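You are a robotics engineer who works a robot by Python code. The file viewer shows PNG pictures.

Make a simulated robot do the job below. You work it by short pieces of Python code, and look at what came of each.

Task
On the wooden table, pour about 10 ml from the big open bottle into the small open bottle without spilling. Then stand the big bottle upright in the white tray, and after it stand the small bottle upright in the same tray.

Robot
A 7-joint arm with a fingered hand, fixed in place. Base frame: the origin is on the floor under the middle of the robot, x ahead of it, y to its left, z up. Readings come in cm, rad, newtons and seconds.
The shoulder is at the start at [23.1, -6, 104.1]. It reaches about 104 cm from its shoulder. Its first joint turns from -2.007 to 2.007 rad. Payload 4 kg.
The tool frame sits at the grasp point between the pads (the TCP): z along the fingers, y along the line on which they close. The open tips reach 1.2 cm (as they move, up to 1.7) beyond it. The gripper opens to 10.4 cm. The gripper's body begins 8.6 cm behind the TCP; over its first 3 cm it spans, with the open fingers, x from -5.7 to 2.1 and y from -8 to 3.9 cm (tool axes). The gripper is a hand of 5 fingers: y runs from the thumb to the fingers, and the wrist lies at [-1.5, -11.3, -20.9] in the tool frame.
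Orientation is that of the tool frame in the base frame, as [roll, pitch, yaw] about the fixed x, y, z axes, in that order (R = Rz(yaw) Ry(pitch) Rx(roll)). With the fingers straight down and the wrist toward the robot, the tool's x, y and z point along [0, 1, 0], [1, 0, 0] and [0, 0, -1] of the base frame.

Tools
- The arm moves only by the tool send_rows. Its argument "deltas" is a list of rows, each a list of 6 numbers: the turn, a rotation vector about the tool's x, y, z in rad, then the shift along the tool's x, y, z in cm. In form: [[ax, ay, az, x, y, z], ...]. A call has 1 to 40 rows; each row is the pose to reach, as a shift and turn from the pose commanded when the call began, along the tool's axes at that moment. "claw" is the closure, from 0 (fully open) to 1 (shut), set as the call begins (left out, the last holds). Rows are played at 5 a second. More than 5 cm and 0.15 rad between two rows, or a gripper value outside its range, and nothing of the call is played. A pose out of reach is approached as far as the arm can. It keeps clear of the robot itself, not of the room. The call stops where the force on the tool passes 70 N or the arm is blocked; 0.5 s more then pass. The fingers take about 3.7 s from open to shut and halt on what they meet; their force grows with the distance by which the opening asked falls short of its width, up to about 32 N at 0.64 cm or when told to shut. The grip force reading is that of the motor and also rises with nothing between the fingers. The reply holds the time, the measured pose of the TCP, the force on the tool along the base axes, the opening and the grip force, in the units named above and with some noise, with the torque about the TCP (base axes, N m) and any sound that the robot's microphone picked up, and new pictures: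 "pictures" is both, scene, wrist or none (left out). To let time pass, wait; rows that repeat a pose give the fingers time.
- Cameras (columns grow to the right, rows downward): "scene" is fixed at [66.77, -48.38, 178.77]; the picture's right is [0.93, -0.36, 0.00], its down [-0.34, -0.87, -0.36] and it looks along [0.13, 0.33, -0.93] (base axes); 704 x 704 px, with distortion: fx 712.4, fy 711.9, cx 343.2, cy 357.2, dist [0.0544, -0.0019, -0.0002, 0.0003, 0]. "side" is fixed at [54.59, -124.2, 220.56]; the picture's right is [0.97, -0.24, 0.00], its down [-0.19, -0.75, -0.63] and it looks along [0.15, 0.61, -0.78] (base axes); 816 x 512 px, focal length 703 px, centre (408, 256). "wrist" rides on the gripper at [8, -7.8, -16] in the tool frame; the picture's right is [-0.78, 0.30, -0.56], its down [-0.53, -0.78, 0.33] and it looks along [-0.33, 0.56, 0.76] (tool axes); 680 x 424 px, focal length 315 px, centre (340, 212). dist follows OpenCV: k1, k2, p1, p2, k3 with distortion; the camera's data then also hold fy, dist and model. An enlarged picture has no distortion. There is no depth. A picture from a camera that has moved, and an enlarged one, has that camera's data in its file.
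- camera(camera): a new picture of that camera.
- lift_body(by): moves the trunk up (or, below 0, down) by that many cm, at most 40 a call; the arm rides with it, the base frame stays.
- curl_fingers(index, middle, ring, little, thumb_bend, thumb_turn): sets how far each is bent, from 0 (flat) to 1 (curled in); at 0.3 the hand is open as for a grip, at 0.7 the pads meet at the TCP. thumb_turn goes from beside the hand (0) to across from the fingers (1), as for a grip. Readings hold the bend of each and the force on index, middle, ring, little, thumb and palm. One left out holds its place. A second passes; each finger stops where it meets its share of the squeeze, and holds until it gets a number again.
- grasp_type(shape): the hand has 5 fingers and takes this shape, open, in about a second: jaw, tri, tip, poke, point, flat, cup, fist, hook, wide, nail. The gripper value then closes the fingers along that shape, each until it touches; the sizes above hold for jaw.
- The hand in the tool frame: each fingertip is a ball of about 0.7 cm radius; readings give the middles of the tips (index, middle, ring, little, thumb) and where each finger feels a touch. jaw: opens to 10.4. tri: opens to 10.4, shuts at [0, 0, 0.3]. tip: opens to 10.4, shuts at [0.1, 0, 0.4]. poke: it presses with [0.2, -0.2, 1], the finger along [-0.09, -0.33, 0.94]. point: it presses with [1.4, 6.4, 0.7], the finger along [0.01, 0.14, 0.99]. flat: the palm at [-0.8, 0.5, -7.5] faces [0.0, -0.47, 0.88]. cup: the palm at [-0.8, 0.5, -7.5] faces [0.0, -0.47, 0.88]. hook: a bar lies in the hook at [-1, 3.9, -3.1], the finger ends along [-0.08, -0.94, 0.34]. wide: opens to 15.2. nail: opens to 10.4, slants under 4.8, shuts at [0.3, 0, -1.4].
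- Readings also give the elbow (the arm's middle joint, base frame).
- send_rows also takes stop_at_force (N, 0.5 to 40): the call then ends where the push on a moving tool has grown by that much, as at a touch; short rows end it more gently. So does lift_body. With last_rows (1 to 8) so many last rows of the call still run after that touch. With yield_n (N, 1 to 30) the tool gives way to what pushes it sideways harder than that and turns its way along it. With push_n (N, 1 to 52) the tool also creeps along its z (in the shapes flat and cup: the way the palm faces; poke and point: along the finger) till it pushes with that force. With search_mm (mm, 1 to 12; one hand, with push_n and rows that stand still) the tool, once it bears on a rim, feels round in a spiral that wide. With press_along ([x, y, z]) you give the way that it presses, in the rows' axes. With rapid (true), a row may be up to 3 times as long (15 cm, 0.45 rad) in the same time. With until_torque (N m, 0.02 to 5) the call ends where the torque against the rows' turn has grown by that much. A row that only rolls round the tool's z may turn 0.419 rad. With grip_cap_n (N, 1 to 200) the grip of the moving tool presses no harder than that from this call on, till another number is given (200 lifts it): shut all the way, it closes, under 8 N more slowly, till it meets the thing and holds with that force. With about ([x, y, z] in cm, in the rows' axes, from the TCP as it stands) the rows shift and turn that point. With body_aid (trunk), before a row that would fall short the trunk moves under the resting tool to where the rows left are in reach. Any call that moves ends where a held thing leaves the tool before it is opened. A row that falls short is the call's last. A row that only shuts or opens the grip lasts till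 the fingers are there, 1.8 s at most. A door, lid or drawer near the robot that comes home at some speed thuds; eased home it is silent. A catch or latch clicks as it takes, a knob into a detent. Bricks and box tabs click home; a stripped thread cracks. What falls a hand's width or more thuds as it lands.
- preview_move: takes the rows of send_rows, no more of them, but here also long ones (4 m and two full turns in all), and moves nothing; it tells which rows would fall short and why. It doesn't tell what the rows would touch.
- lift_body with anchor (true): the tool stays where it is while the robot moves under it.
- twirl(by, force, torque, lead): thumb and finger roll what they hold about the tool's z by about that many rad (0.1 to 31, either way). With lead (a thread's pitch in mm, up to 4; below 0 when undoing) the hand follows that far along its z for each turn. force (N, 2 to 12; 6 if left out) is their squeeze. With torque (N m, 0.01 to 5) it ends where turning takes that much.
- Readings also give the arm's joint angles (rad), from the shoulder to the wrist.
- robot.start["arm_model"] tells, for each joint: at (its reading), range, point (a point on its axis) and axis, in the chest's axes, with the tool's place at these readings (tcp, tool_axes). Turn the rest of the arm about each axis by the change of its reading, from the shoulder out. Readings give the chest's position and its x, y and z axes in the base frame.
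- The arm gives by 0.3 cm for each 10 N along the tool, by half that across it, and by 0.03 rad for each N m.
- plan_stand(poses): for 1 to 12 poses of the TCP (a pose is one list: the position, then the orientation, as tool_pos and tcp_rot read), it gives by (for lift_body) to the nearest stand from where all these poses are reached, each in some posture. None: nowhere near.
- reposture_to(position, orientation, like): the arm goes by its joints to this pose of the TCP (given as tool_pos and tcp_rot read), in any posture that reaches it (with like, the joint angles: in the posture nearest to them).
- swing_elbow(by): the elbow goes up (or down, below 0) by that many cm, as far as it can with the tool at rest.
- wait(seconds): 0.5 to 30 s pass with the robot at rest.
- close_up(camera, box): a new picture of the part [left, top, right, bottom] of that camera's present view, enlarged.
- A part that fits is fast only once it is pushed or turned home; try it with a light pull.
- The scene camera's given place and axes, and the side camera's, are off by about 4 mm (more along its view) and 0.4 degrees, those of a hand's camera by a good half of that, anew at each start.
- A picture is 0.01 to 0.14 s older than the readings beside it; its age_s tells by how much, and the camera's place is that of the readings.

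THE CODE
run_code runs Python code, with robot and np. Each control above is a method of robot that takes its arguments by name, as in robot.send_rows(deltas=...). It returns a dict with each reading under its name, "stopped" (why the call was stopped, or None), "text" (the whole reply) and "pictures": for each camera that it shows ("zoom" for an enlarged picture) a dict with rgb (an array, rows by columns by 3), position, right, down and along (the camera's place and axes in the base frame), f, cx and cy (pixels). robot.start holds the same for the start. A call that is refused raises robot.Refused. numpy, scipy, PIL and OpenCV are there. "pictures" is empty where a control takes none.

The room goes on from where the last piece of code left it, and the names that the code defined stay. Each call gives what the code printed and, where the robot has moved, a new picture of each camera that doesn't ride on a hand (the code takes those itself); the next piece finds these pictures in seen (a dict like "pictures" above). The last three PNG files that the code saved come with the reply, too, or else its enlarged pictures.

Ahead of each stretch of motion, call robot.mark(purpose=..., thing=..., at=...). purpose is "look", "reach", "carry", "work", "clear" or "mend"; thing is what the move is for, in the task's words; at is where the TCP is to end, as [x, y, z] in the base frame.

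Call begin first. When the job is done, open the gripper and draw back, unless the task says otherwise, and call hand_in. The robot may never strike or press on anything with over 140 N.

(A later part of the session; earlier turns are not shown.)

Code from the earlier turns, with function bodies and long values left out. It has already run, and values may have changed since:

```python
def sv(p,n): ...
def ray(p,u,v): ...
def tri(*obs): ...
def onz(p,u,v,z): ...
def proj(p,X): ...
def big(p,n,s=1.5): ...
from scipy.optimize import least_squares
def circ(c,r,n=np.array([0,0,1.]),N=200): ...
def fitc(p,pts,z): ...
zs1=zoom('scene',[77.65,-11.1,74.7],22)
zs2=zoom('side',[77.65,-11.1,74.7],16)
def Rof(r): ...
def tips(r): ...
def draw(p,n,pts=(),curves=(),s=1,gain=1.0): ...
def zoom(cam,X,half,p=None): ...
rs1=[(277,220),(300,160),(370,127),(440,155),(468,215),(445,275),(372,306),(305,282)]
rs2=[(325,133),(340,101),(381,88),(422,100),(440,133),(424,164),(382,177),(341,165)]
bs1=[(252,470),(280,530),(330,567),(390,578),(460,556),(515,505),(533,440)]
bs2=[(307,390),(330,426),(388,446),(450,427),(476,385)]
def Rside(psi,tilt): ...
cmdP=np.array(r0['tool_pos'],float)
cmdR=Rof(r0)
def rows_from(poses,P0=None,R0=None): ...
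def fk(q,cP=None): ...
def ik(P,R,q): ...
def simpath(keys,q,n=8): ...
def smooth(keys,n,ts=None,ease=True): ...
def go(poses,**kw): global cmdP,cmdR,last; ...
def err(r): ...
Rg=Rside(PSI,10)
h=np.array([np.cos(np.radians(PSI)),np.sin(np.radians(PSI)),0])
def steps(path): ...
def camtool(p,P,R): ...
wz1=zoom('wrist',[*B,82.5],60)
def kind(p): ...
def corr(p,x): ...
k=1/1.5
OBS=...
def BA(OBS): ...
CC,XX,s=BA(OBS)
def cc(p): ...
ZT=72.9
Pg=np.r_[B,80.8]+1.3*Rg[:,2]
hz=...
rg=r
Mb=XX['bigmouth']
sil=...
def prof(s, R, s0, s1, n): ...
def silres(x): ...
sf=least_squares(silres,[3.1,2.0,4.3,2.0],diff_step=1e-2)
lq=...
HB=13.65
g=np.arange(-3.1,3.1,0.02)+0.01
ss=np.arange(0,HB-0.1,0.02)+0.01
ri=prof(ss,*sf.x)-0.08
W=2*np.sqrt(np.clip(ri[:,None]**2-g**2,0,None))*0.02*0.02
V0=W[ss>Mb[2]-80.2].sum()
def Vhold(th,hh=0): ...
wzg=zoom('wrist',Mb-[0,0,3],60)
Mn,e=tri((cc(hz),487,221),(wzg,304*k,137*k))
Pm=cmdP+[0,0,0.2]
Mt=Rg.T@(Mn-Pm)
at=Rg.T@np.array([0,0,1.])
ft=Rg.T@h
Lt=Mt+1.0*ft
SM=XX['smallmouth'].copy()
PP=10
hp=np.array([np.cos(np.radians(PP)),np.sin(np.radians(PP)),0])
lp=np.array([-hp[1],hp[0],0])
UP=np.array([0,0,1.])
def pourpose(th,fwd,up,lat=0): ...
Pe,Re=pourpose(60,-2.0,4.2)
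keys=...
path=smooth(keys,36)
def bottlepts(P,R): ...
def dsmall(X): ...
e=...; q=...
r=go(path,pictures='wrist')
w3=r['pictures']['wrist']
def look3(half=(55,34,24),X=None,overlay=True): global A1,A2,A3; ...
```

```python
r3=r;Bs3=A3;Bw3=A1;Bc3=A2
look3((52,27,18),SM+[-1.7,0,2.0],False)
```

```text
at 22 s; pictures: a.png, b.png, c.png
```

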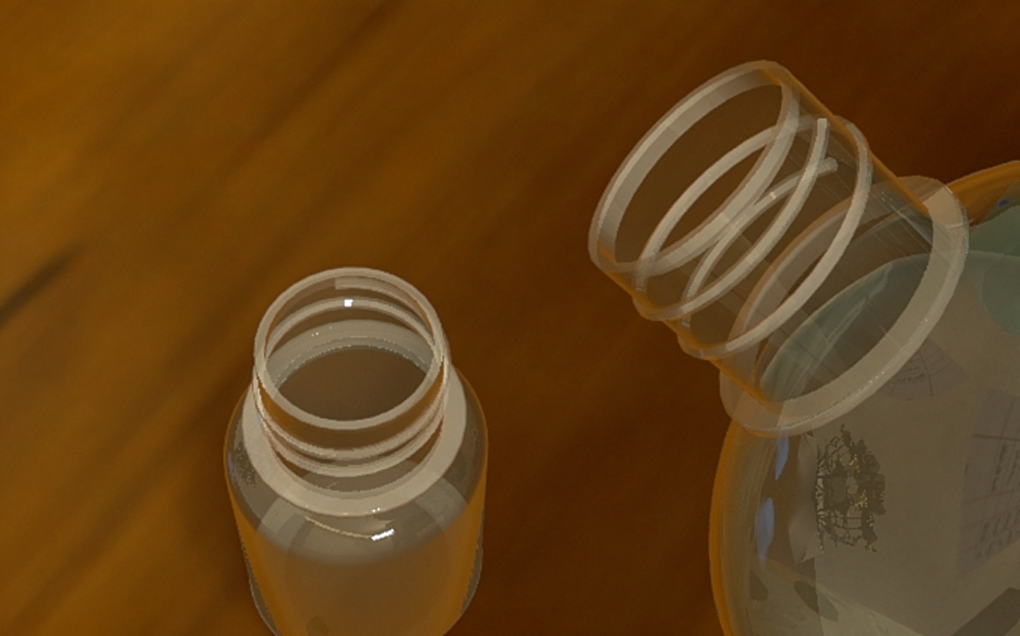

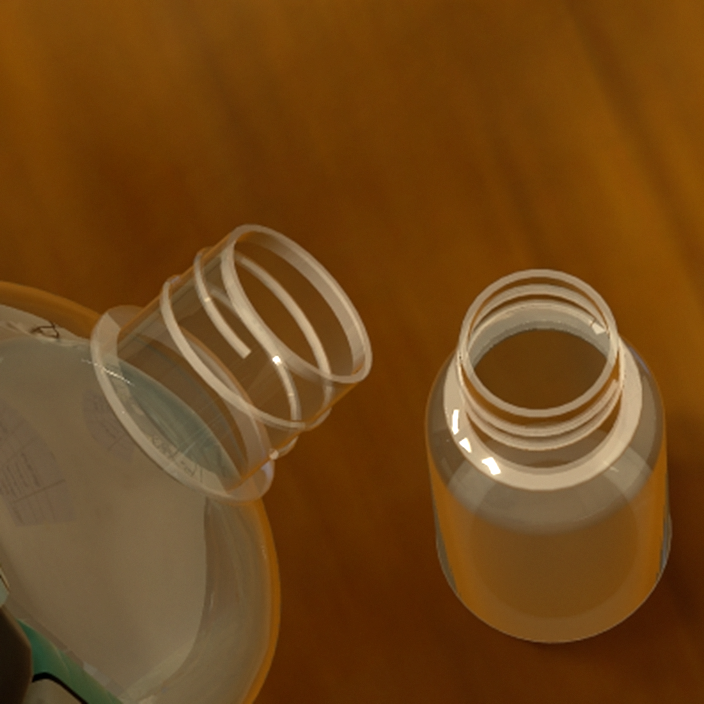

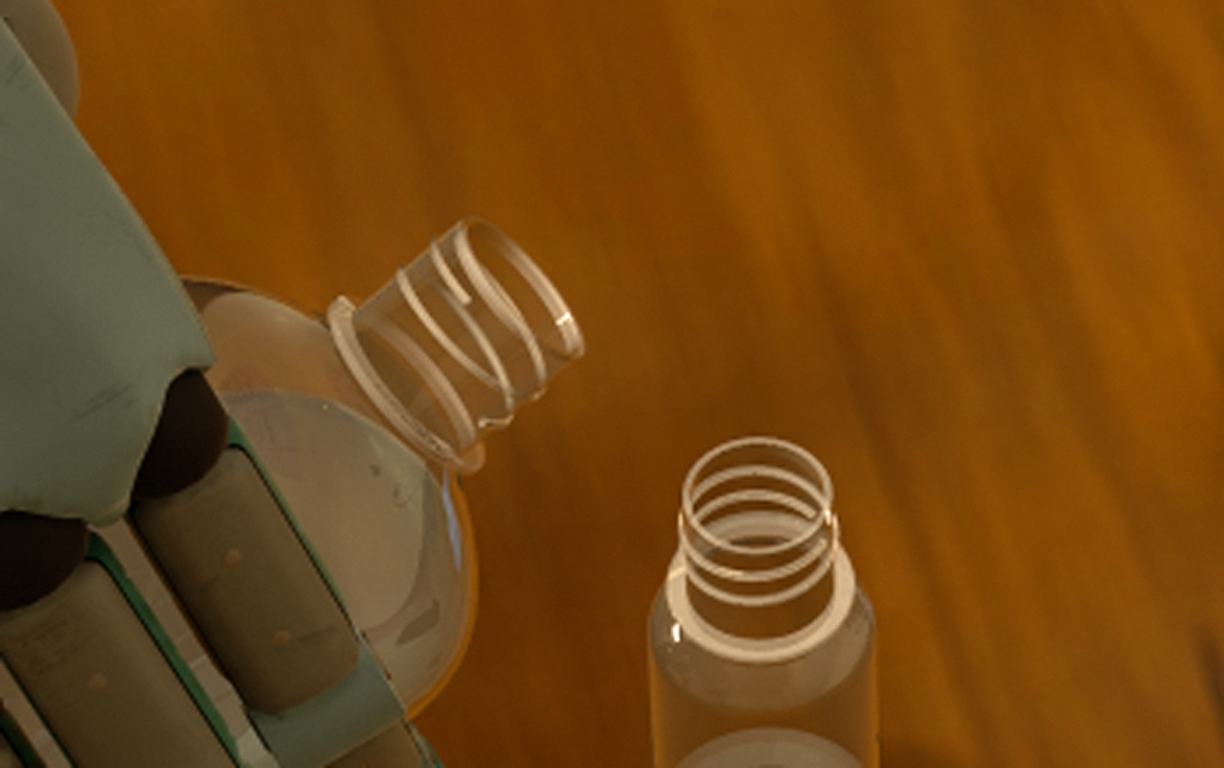

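```python
OBS['smallmouth']=[(A1,350.5*k,348*k),(A2,539.5,343),(A3,758*k,495.5*k)]
OBS['bm3']=[(A1,693*k,168*k),(A2,296.5,304.5),(A3,520*k,288*k)]
OBS['ipin3']=[(Bw3,919*k,102*k),(Bc3,298,534)]
CC,XX,s=BA(OBS);print(s.cost)
for c in CC:print(c,CC[c][:3].round(2),np.degrees(CC[c][3:]).round(2))
for n in ['smallmouth','bm3','bigmouth','mark','bluecap','corner']:print(n,XX[n].round(2))
def sildist(p,u,v,M,a):
    o,d=ray(p,u,v);t0=(M-6*a-o)@d;P=o+np.linspace(t0-9,t0+9,900)[:,None]*d
    ss=(M-P)@a;rr=np.linalg.norm(P-M+ss[:,None]*a,axis=1)
    th=np.linspace(0,np.pi/2,80);R,s0,s1,n=sf.x
    ps=np.r_[s1-(s1-s0)*np.cos(th)**(2/n),np.linspace(s1,16,400)];pr=np.r_[1.065+(R-1.065)*np.sin(th)**(2/n),np.full(400,R)]
    D=np.sqrt((ss[:,None]-ps)**2+(rr[:,None]-pr)**2).min(1)*np.sign(rr-prof(ss,*sf.x));return D.min()
so=[(Bs3,305*k,708*k),(Bs3,383*k,647*k),(Bs3,165*k,541*k),(Bs3,203*k,510*k),(A3,479*k,580*k),(A3,450*k,677*k),(A3,240*k,282*k),(A2,281,600),(A2,40,291),(Bw3,617*k,430*k),(Bw3,650*k,529*k),(Bw3,820*k,192*k)]
def axis(th,az):th,az=np.radians([th,az]);return np.array([np.sin(th)*np.cos(az),np.sin(th)*np.sin(az),np.cos(th)])
sa=least_squares(lambda x:[sildist(cc(p),u,v,XX['bm3'],axis(*x)) for p,u,v in so],[60,10],diff_step=1e-2);print(sa.x,sa.fun.round(2))
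SM=XX['smallmouth'].copy()
print(fitc(cc(zs1),rs1,SM[2]),fitc(cc(zs2),rs2,SM[2]),fitc(cc(A1),[(254*k,352*k),(447*k,345*k),(353*k,266*k),(348*k,430*k)],SM[2]))
for z in(72.8,73,73.2):print(z,fitc(cc(zs1),bs1,z),fitc(cc(zs2),bs2,z))
print('Mt',Mt,cmdR.T@(XX['bm3']-cmdP))
```

```text
4.620858142008887
scene [-0.3  -0.19  0.58] [-0.02  0.16 -0.03]
side [ 0.02  0.24 -0.22] [ 0.15 -0.05  0.02]
w155.42 [ 0.01  0.05 -0.09] [-0.03  0.1   0.05]
w164.81 [ 0.03 -0.05  0.03] [-0.05 -0.05  0.  ]
w211.91 [0.01 0.   0.01] [-0.   -0.03  0.  ]
smallmouth [ 77.25 -11.67  79.55]
bm3 [ 74.34 -12.38  85.19]
bigmouth [109.14 -21.53  86.54]
mark [ 83.1  -13.13  73.07]
bluecap [ 99.96 -49.06  74.68]
corner [118.18   9.83  72.48]
[54.15537406  8.9169436 ] [-0.09  0.   -0.03 -0.06  0.02 -0.03  0.05  0.04  0.01  0.03 -0.02  0.08]
(array([ 77.247, -11.678,   0.916]), np.float64(0.011)) (array([ 77.248, -11.646,   0.933]), np.float64(0.02)) (array([ 77.252, -11.696,   0.927]), np.float64(0.003))
72.8 (array([ 77.28, -11.55,   1.44]), np.float64(0.028)) (array([ 77.298, -11.426,   1.415]), np.float64(0.004))
73 (array([ 77.26 , -11.62 ,   1.438]), np.float64(0.028)) (array([ 77.267, -11.578,   1.413]), np.float64(0.004))
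73.2 (array([ 77.239, -11.689,   1.435]), np.float64(0.028)) (array([ 77.236, -11.731,   1.411]), np.float64(0.004))
Mt [ 5.43908857  0.03910945 -2.47215975] [ 5.12465625  0.0827521  -2.98110321]
at 22 s; pictures: none, as the robot has not moved
```

```python
def fitrim(obs,x0):
    def f(x):
        C=circ(x[:3],x[5],axis(x[3],x[4]),720);res=[]
        for p,s_,bb in obs:
            q=proj(p,C)*s_;res+=list(np.array([q[:,0].min(),q[:,0].max(),q[:,1].min(),q[:,1].max()])-bb)
        return res
    s=least_squares(f,x0);print(s.x.round(2),s.fun.round(1));return s.x
xr=fitrim([(cc(A1),1.5,[588,798,60,276]),(cc(A2),1,[221,372,225,384]),(cc(A3),1.5,[455,585,217,359])],[*XX['bm3'],56,10,1.07])
cv=[circ(XX['bm3']-s_*axis(55,9.5),r_,axis(55,9.5)) for s_,r_ in[(0,1.07),(1.85,1.33),(4.3,3.1),(13.2,3.1)]]
draw(cc(Bs3),'a.png',curves=cv,s=1.5,gain=1.4);draw(cc(w3),'b.png',curves=cv,s=1.5,gain=1.4)
```

```text
[ 74.35 -12.39  85.21  52.57   9.95   1.09] [ 1.4  1.7  0.9  1.1  0.4  0.7 -0.6 -0.1  2.5  1.3 -0.3 -1.1]
at 22 s; pictures: a.png, b.png
```

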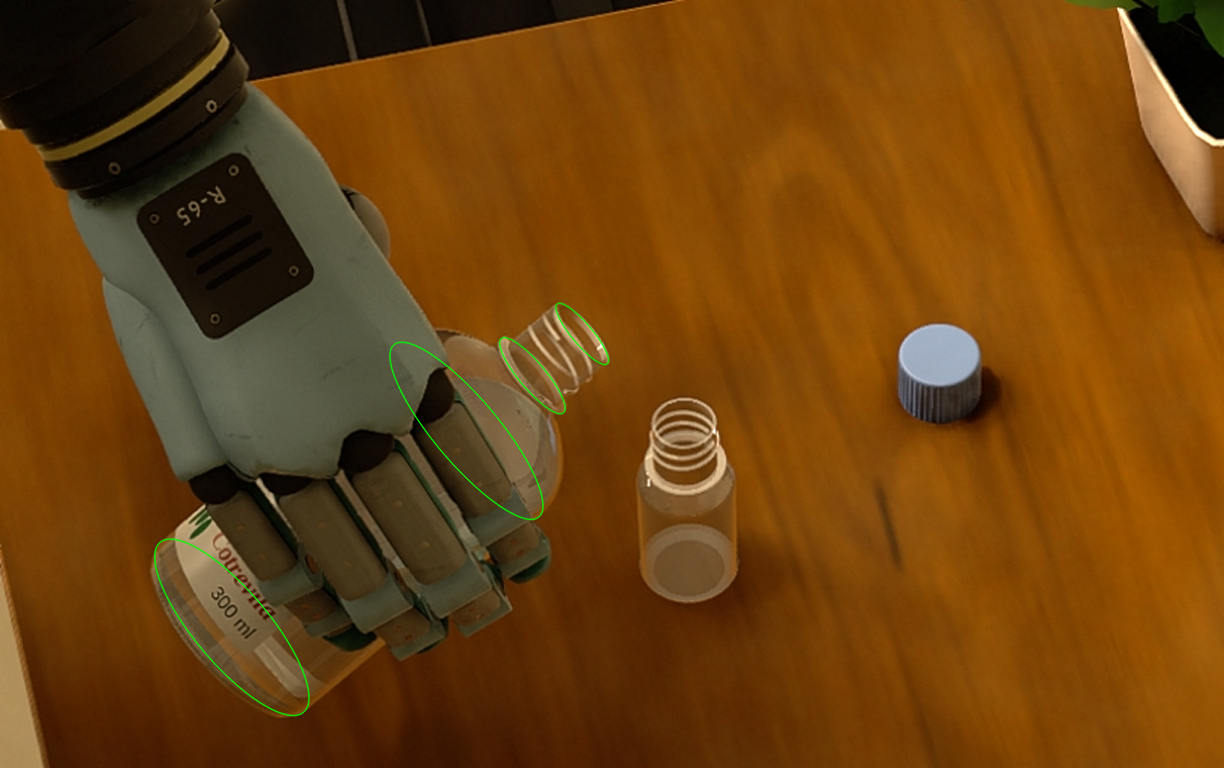

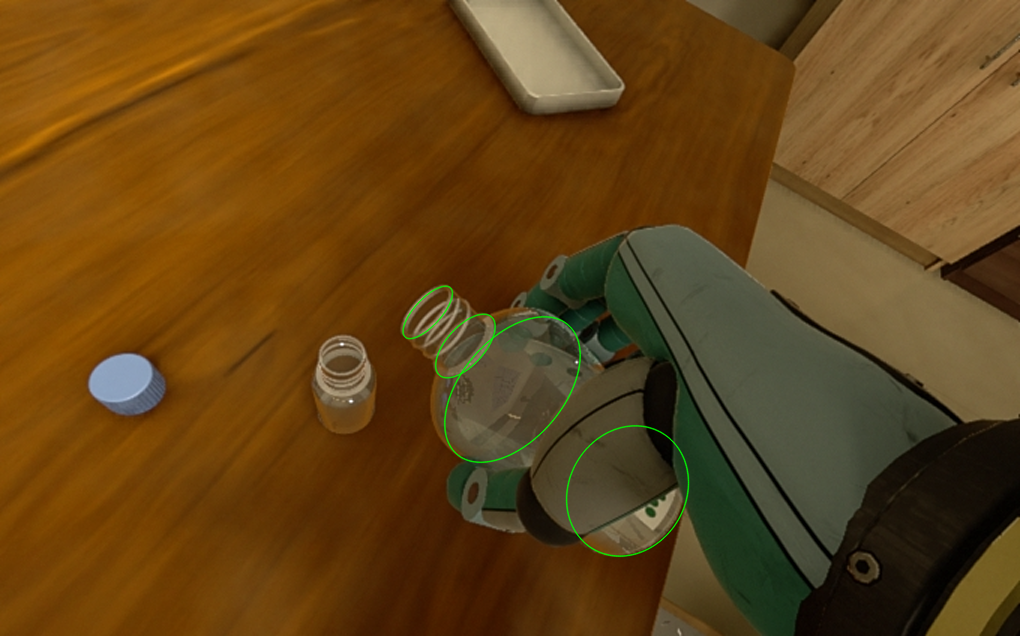

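```python
ZT=73.0
def setmodel(M,th,az):
    global Mt,at,Lt,OFF
    a=axis(th,az);d=axis(th+90,az)
    Mt=cmdR.T@(M-cmdP);at=cmdR.T@a;Lt=Mt+1.0*cmdR.T@d
    OFF=np.degrees(np.arctan2(-at[2],at[0]));print('Mt',Mt.round(2),'OFF',round(OFF,2),'lip rel (fwd,lat,up)',np.round([(M+d-SM)@v for v in(hp,lp,UP)],2))
def pourpose(th,fwd,up,lat=0):
    R=Rside(PP,OFF+th);return SM+fwd*hp+up*UP+lat*lp-R@Lt,R
setmodel(XX['bm3'],54.7,9.5)
Pe,Re=pourpose(71,-0.5,1.5)
path=smooth([(Pe,Re)],14)
for P,R in path[1::3]:
    X=bottlepts(P,R);print(P.round(1),'low',round(X[:,2].min()-ZT,1),'dsmall',round(dsmall(X),2))
robot.mark(purpose='work',thing='pour from the big bottle into the small bottle',at=Pe.round(1).tolist())
r=go(path);print(r['text']);err(r)
look3((55,30,20),SM+[-1.2,0,0.5])
```

```text
Mt [ 5.12  0.08 -2.98] OFF 15.3 lip rel (fwd,lat,up) [-2.42 -0.2   4.82]
[ 70.6 -12.9  80.5] low 1.8 dsmall 3.34
[ 70.9 -12.9  80.1] low 1.7 dsmall 2.86
[ 71.2 -12.7  79.5] low 1.6 dsmall 2.31
[ 71.5 -12.6  78.9] low 1.6 dsmall 1.52
[ 71.6 -12.6  78.7] low 1.6 dsmall 1.1
clock: 25.0
tool_pos: [71.55, -12.42, 78.77]
tcp_rot: [-3.139, -0.067, 0.172]
force: [-0.5, -0.1, -1.9]
ft_torque: [0.0, -0.06, -0.03]
grip_width: 4.72
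grasp_force: 15.0
shape: jaw
bend: [0.53, 0.51, 0.49, 0.52, 0.52, 1.0]
finger forces: [8.0, 4.3, 1.7, 0.7, 14.6, 0.0]
fingertips: [[0.63, 2.91, 0.4], [-1.03, 3.05, 0.41], [-2.85, 3.41, 0.01], [-4.28, 3.2, -1.22], [0.09, -3.27, 0.25]]
touch: [[0.62, 2.49, 0.26], [-1.21, 2.6, 0.22], [-2.73, 2.97, -0.08], [-4.24, 2.75, -1.07], [-0.04, -2.91, -0.03]]
joint angles: [0.244, 0.721, 0.407, 2.19, 1.637, -0.897, -0.295]
elbow: [53.2, -12.11, 133.35]
joints allow a turn about the tool's z of: [4.712, -5.411]
trunk travel left (down, up): [-57.6, 33.4]
chest position: [23.13, 0.07, 104.07]
chest axes: [[1.0, 0.0, -0.0011], [0.0, 1.0, 0.0003], [0.0011, -0.0003, 1.0]]
pos err [-0.03  0.16  0.08] rot err deg [ 0.17 -0.11 -0.14]
at 25 s; pictures: scene, side, a.png, b.png, c.png
```

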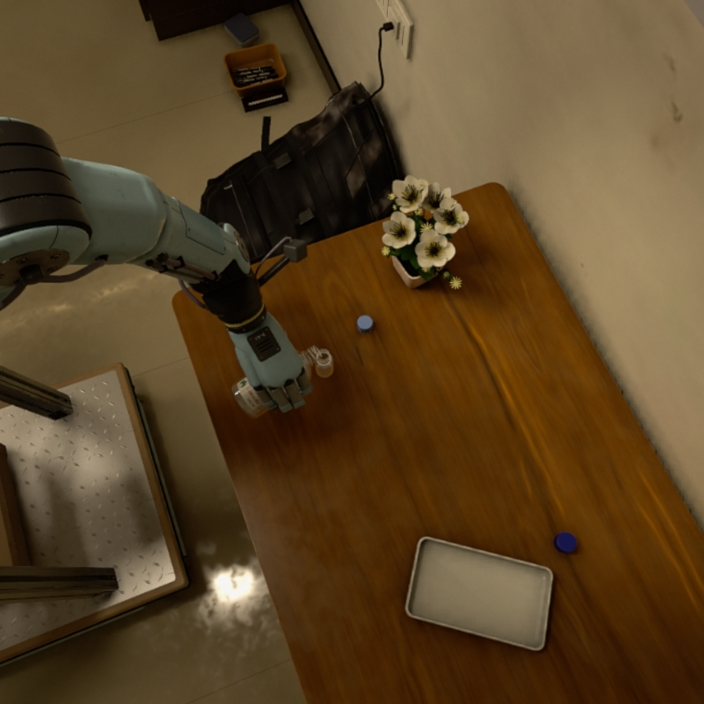

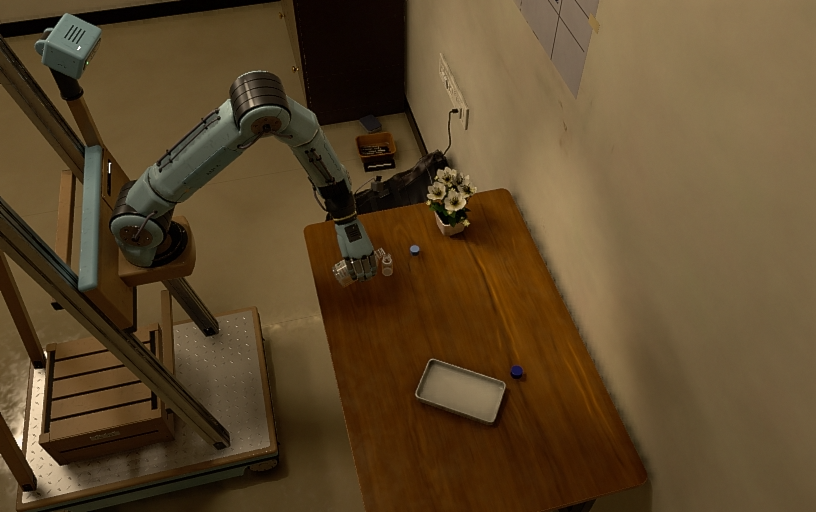

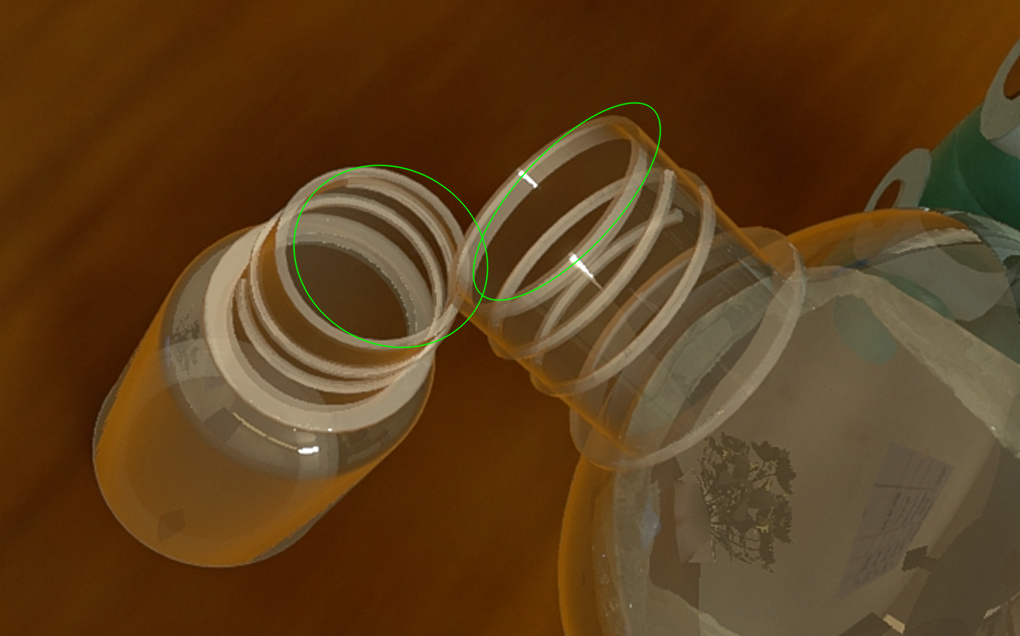

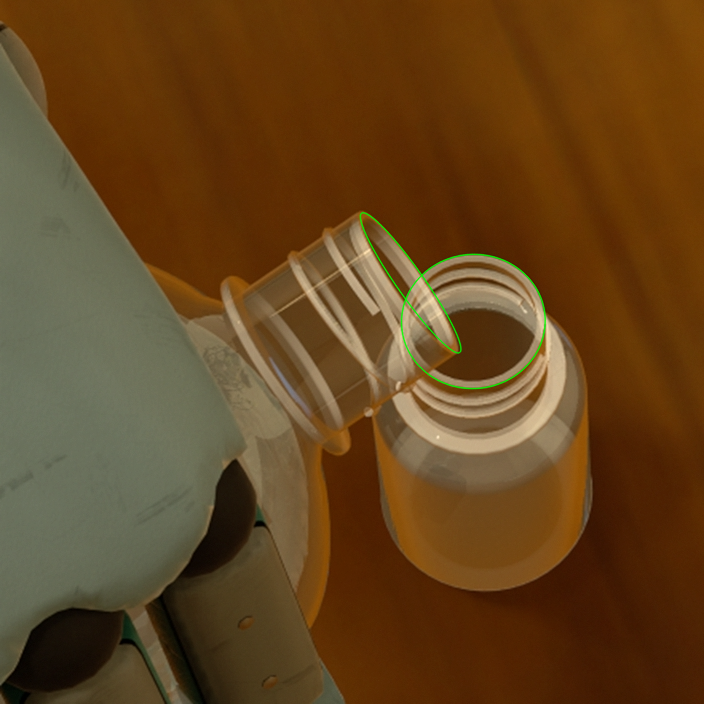

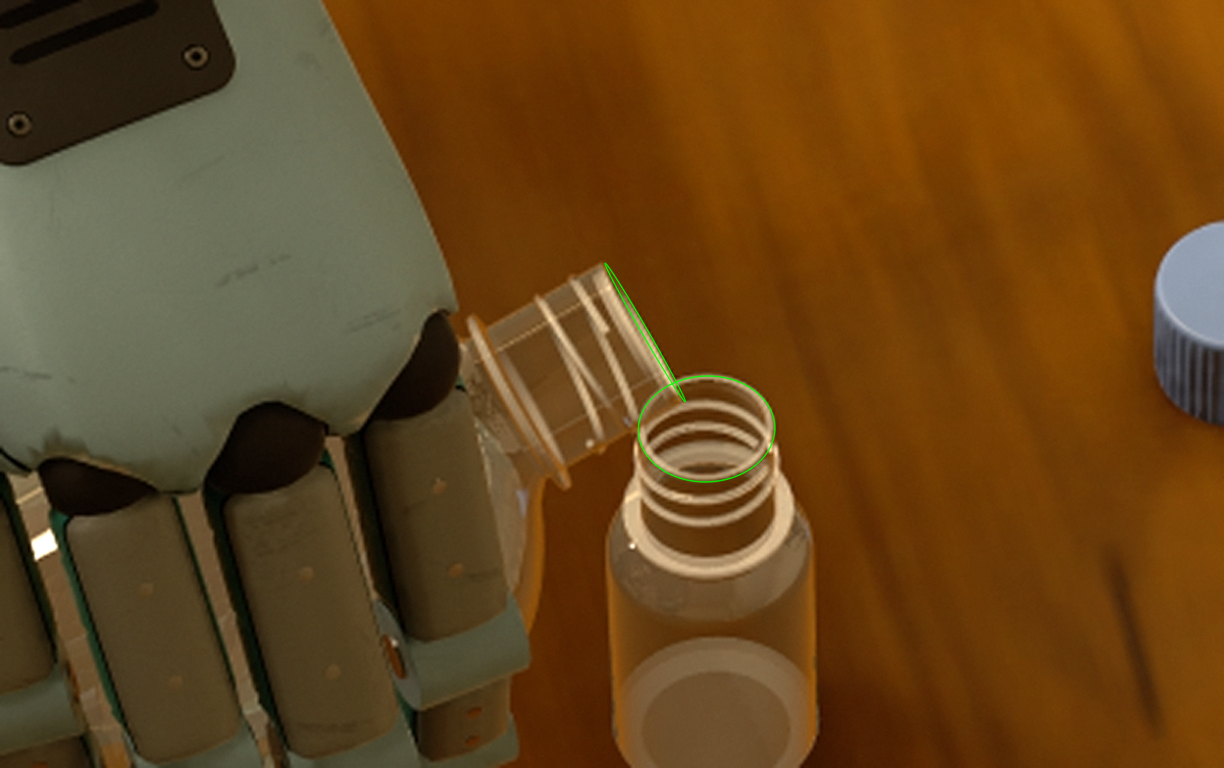

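```python
def norm_(p,u,v):return np.array([(u*k-p['cx'])/p['f'],(v*k-p['cy'])/p['f']])*315.4+[340,212]
print(norm_(wzg,304,137),norm_(OBS['bm3'][0][0],693,168),norm_(A1,548,216.5))
print('thread end',norm_(wzg,411,92),norm_(OBS['bm3'][0][0],822,120),norm_(A1,670,172))
def align(p,u,v,X):
    o,d=ray(p,u,v);q=dict(p);e=X-o;q['position']=p['position']+(e-(e@d)*d);return q
A1a=align(A1,370*k,258.5*k,SM)
M4,e=tri((A1a,548*k,216.5*k),(cc(A2),405,284),(cc(A3),640*k,332*k));print(M4,e,cmdP+cmdR@Mt)
xr=fitrim([(A1a,1.5,[448,648,116,317]),(cc(A2),1,[349,461,212,356])],[*M4,70,10,1.07])
Bs4=zoom('side',SM+[-5,0,-1],36);Bc4=zoom('scene',SM+[-5,0,-1],62)
a_=axis(70,9.5);cv=[circ(M4-s_*a_,r_,a_) for s_,r_ in[(0,1.07),(1.85,1.33),(13.2,3.1)]]
draw(cc(Bs4),'a.png',curves=cv,s=1.5,gain=1.4);draw(cc(Bc4),'b.png',curves=cv,s=1.3,gain=1.4)
```

```text
[274.52106052 206.75941455] [284.4827248  207.43289996] [285.09539841 206.38722117]
thread end [294.76447724 198.24582808] [305.5994239  199.57552355] [306.26260142 198.66639712]
[ 76.36 -11.78  81.98] [0.04, 0.02, 0.03] [ 76.44097807 -11.81087223  81.99571038]
[ 76.35 -11.79  81.96  67.05   9.94   1.1 ] [-1.6 -0.1 -1.6 -0.2 -0.6 -3.   1.6 -0.5]
at 25 s; pictures: a.png, b.png
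```

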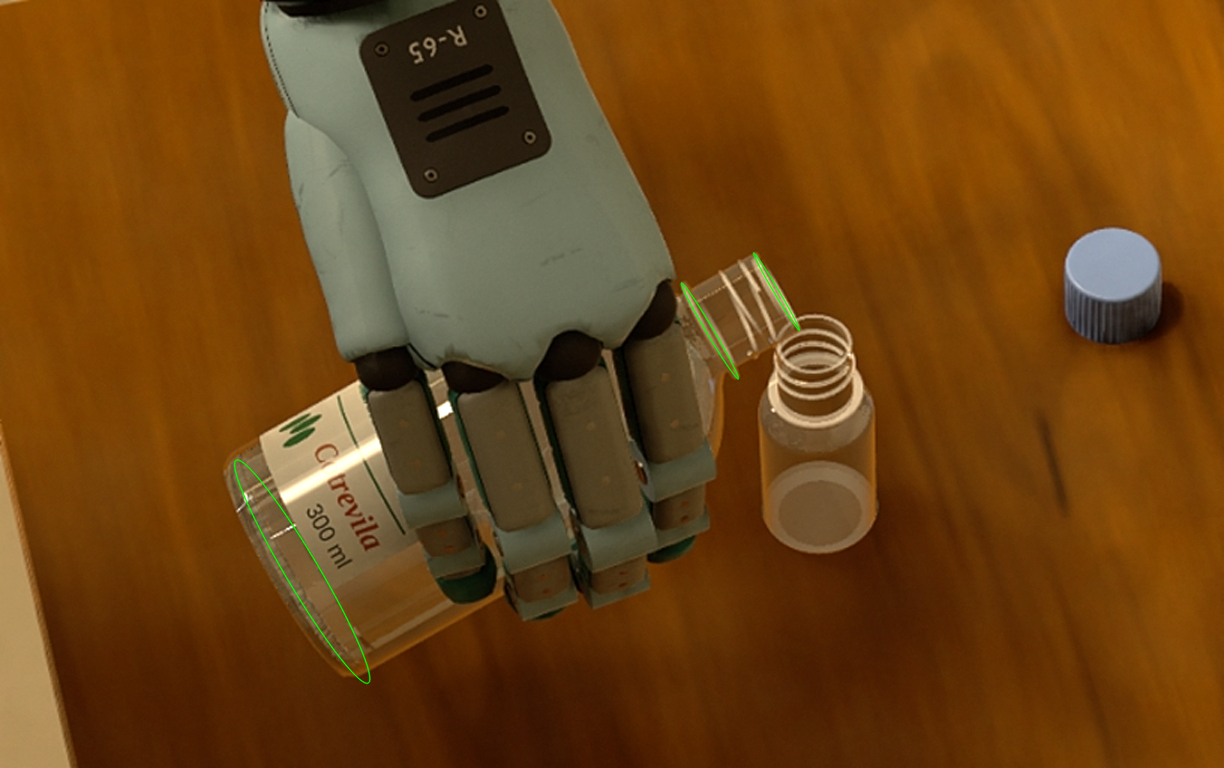

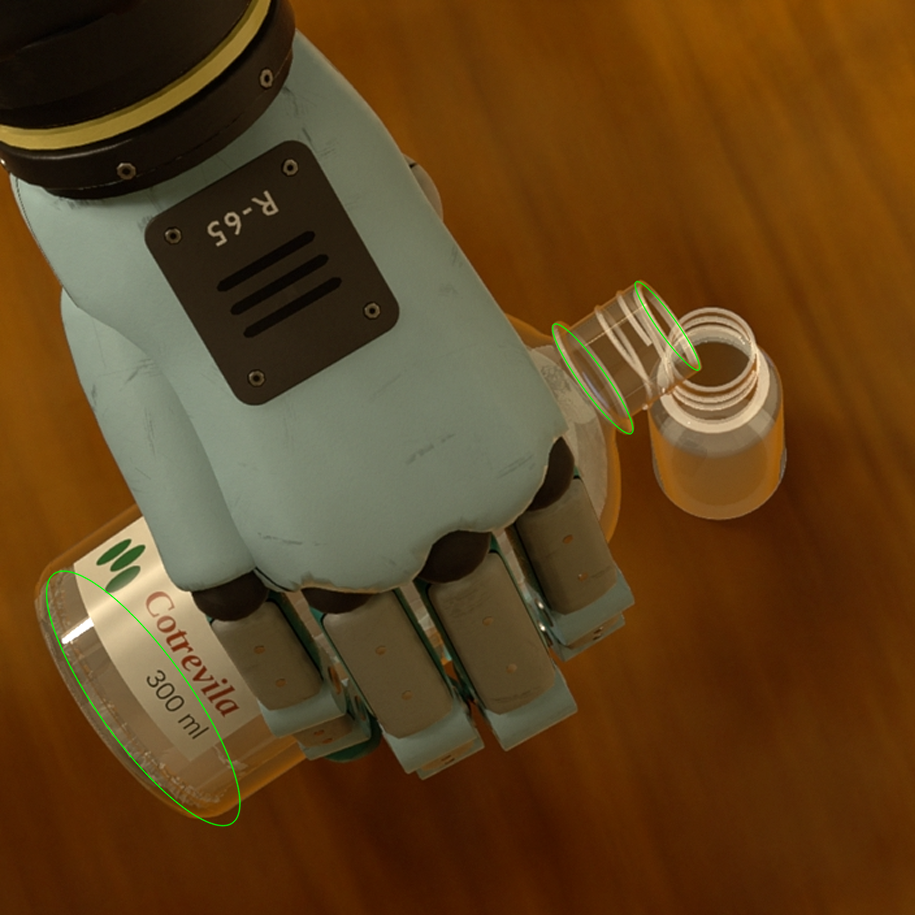

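```python
setmodel(M4,70.5,9)
Pe,Re=pourpose(76,-0.25,0.65)
X=bottlepts(Pe,Re);print('low',round(X[:,2].min()-ZT,1),'dsmall',round(dsmall(X),2))
robot.mark(purpose='work',thing='pour from the big bottle into the small bottle',at=Pe.round(1).tolist())
r=go(smooth([(Pe,Re)],10));print(r['clock'],r['force'],r['finger forces']);err(r)
look3((55,30,22),SM+[-0.8,0,-1],False)
```

```text
Mt [ 5.05  0.04 -2.97] OFF 15.8 lip rel (fwd,lat,up) [-0.57  0.04  1.49]
low 1.9 dsmall 0.3
27.7 [-0.3, 0.5, -2.2] [7.9, 4.1, 1.8, 0.6, 14.5, 0.0]
pos err [ 0.06 -0.    0.01] rot err deg [-0.03 -0.03 -0.14]
at 28 s; pictures: scene, side, a.png, b.png, c.png
```

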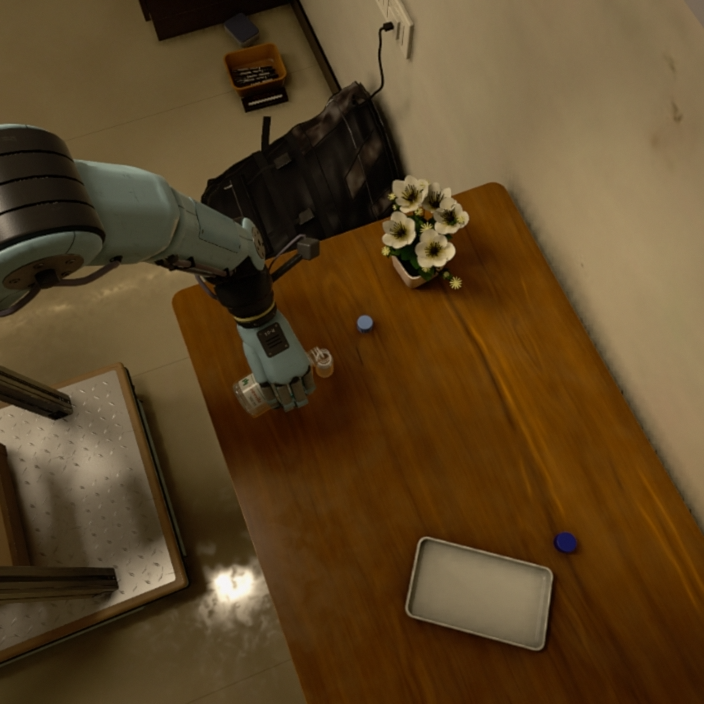

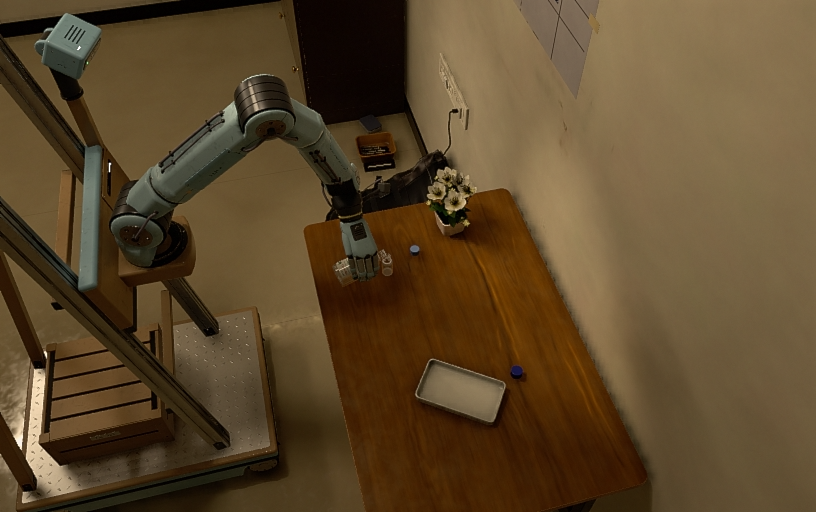

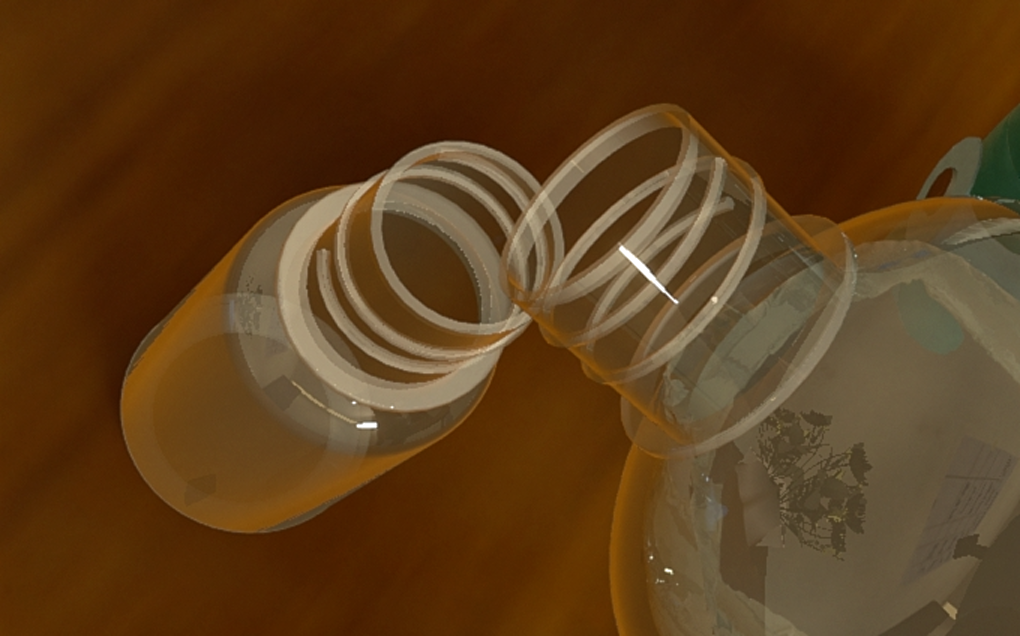

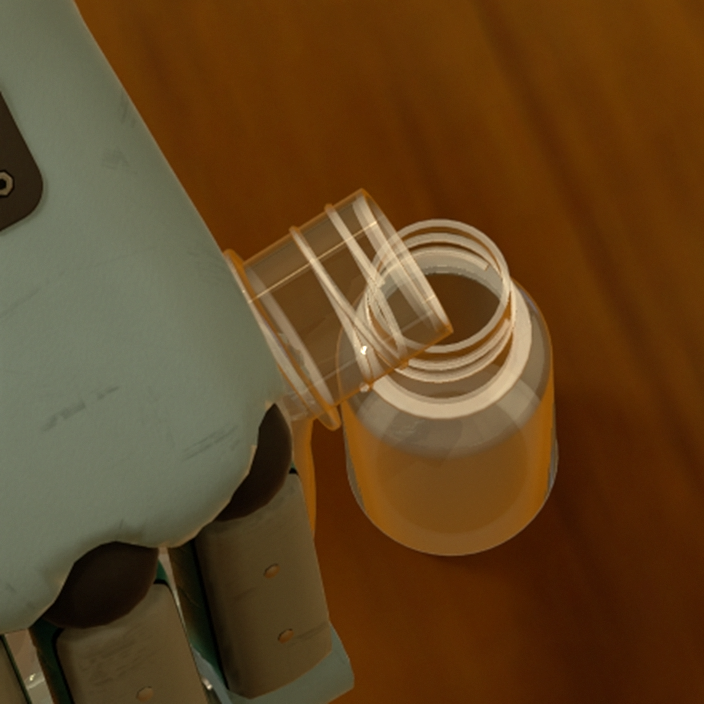

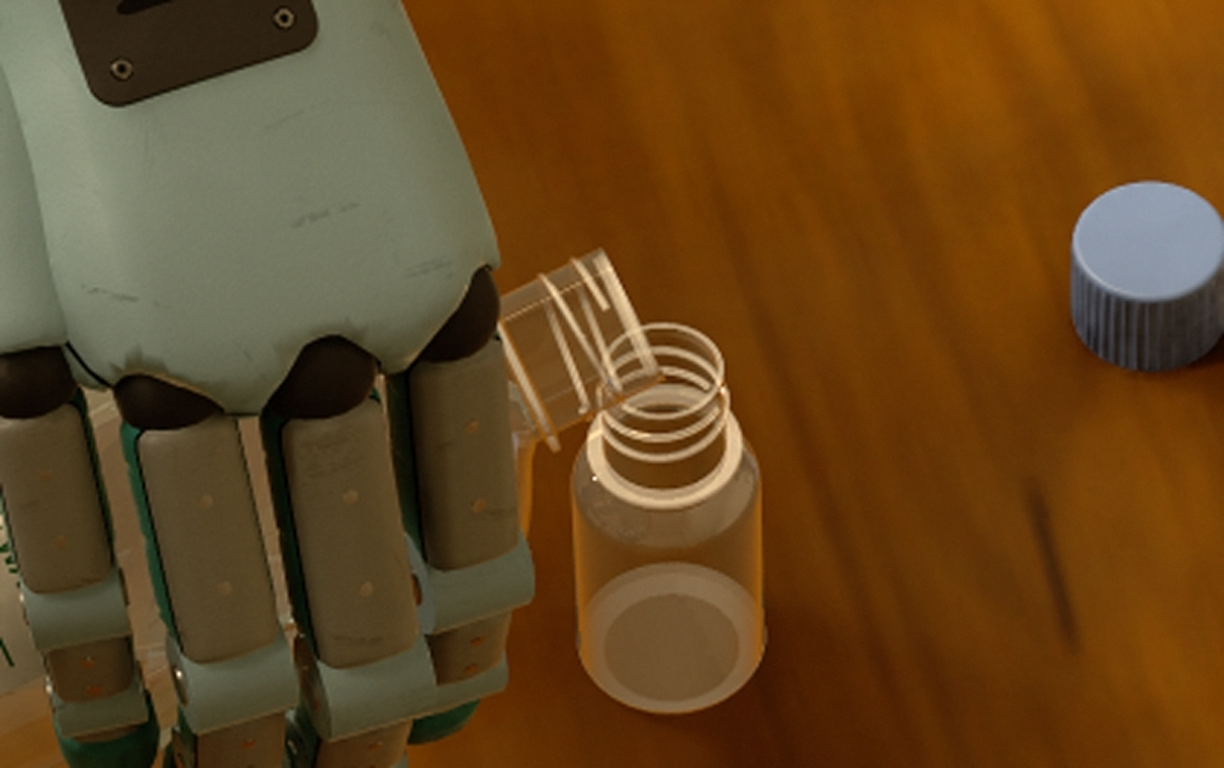

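```python
A1a=align(A1,467.5*k,238*k,SM);print(norm_(A1,599,204))
M5,e=tri((A1a,599*k,204*k),(cc(A2),403,263.5),(cc(A3),625*k,318*k));print(M5,e,cmdP+cmdR@Mt)
E1,E2,E3=A1,A2,A3
if np.linalg.norm(M5-(cmdP+cmdR@Mt))<0.15:
    setmodel(M5,76,9)
    Pe,Re=pourpose(77.7,-0.25,0.6)
    r=go(smooth([(Pe,Re)],5));print(r['clock'],r['force'],r['finger forces']);err(r)
    look3((55,30,22),SM+[-0.8,0,-1],False)
```

```text
[284.96527216 206.22239459]
[ 76.73 -11.83  81.18] [0.02, 0.03, 0.05] [ 76.76947764 -11.75215378  81.17049458]
Mt [ 5.    0.11 -2.98] OFF 15.81 lip rel (fwd,lat,up) [-0.3  -0.07  0.66]
29.6 [-0.1, 0.5, -1.6] [7.9, 4.1, 1.8, 0.6, 14.5, 0.0]
pos err [-0.13  0.13  0.04] rot err deg [ 0.05 -0.06 -0.2 ]
at 30 s; pictures: scene, side, a.png, b.png, c.png
```

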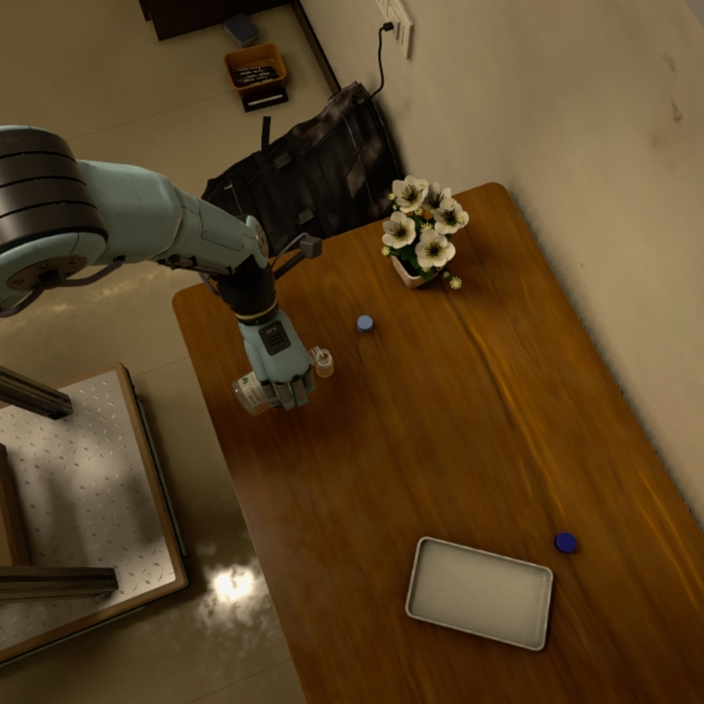

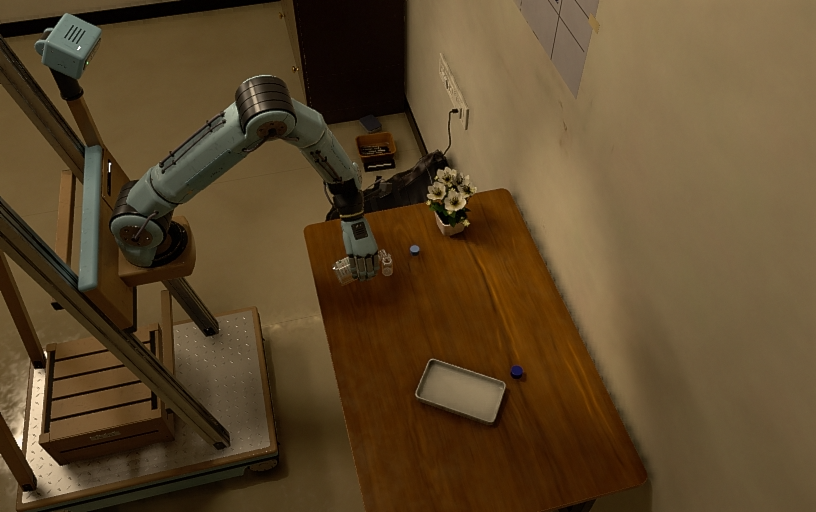

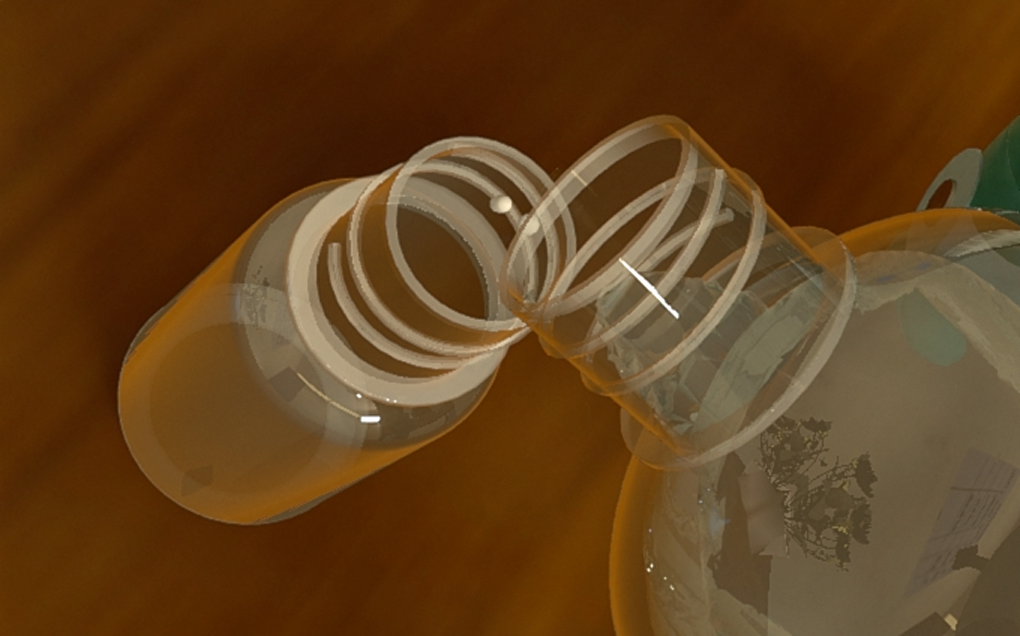

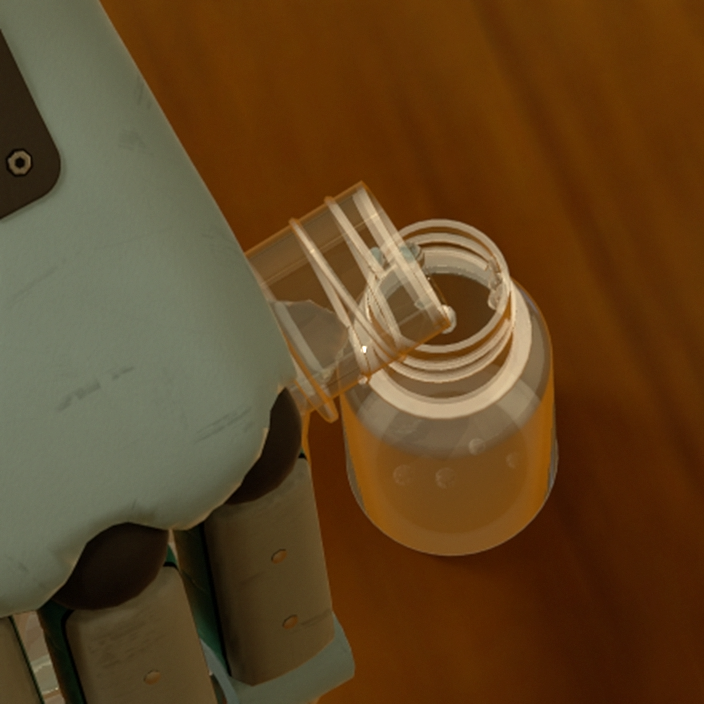

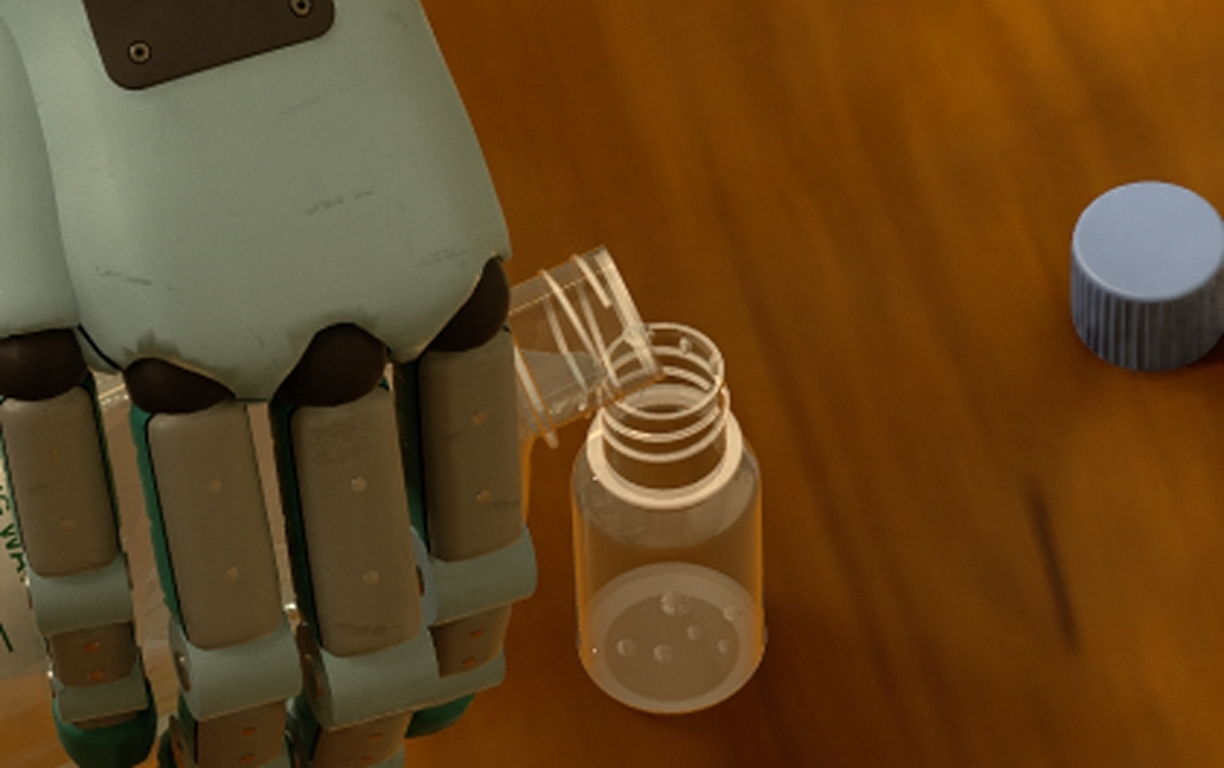

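```python
r=robot.wait(seconds=1.0);print(r['clock'])
look3((55,30,22),SM+[-0.8,0,-1],False)
```

```text
33.4
at 34 s; pictures: scene, side, a.png, b.png, c.png
```

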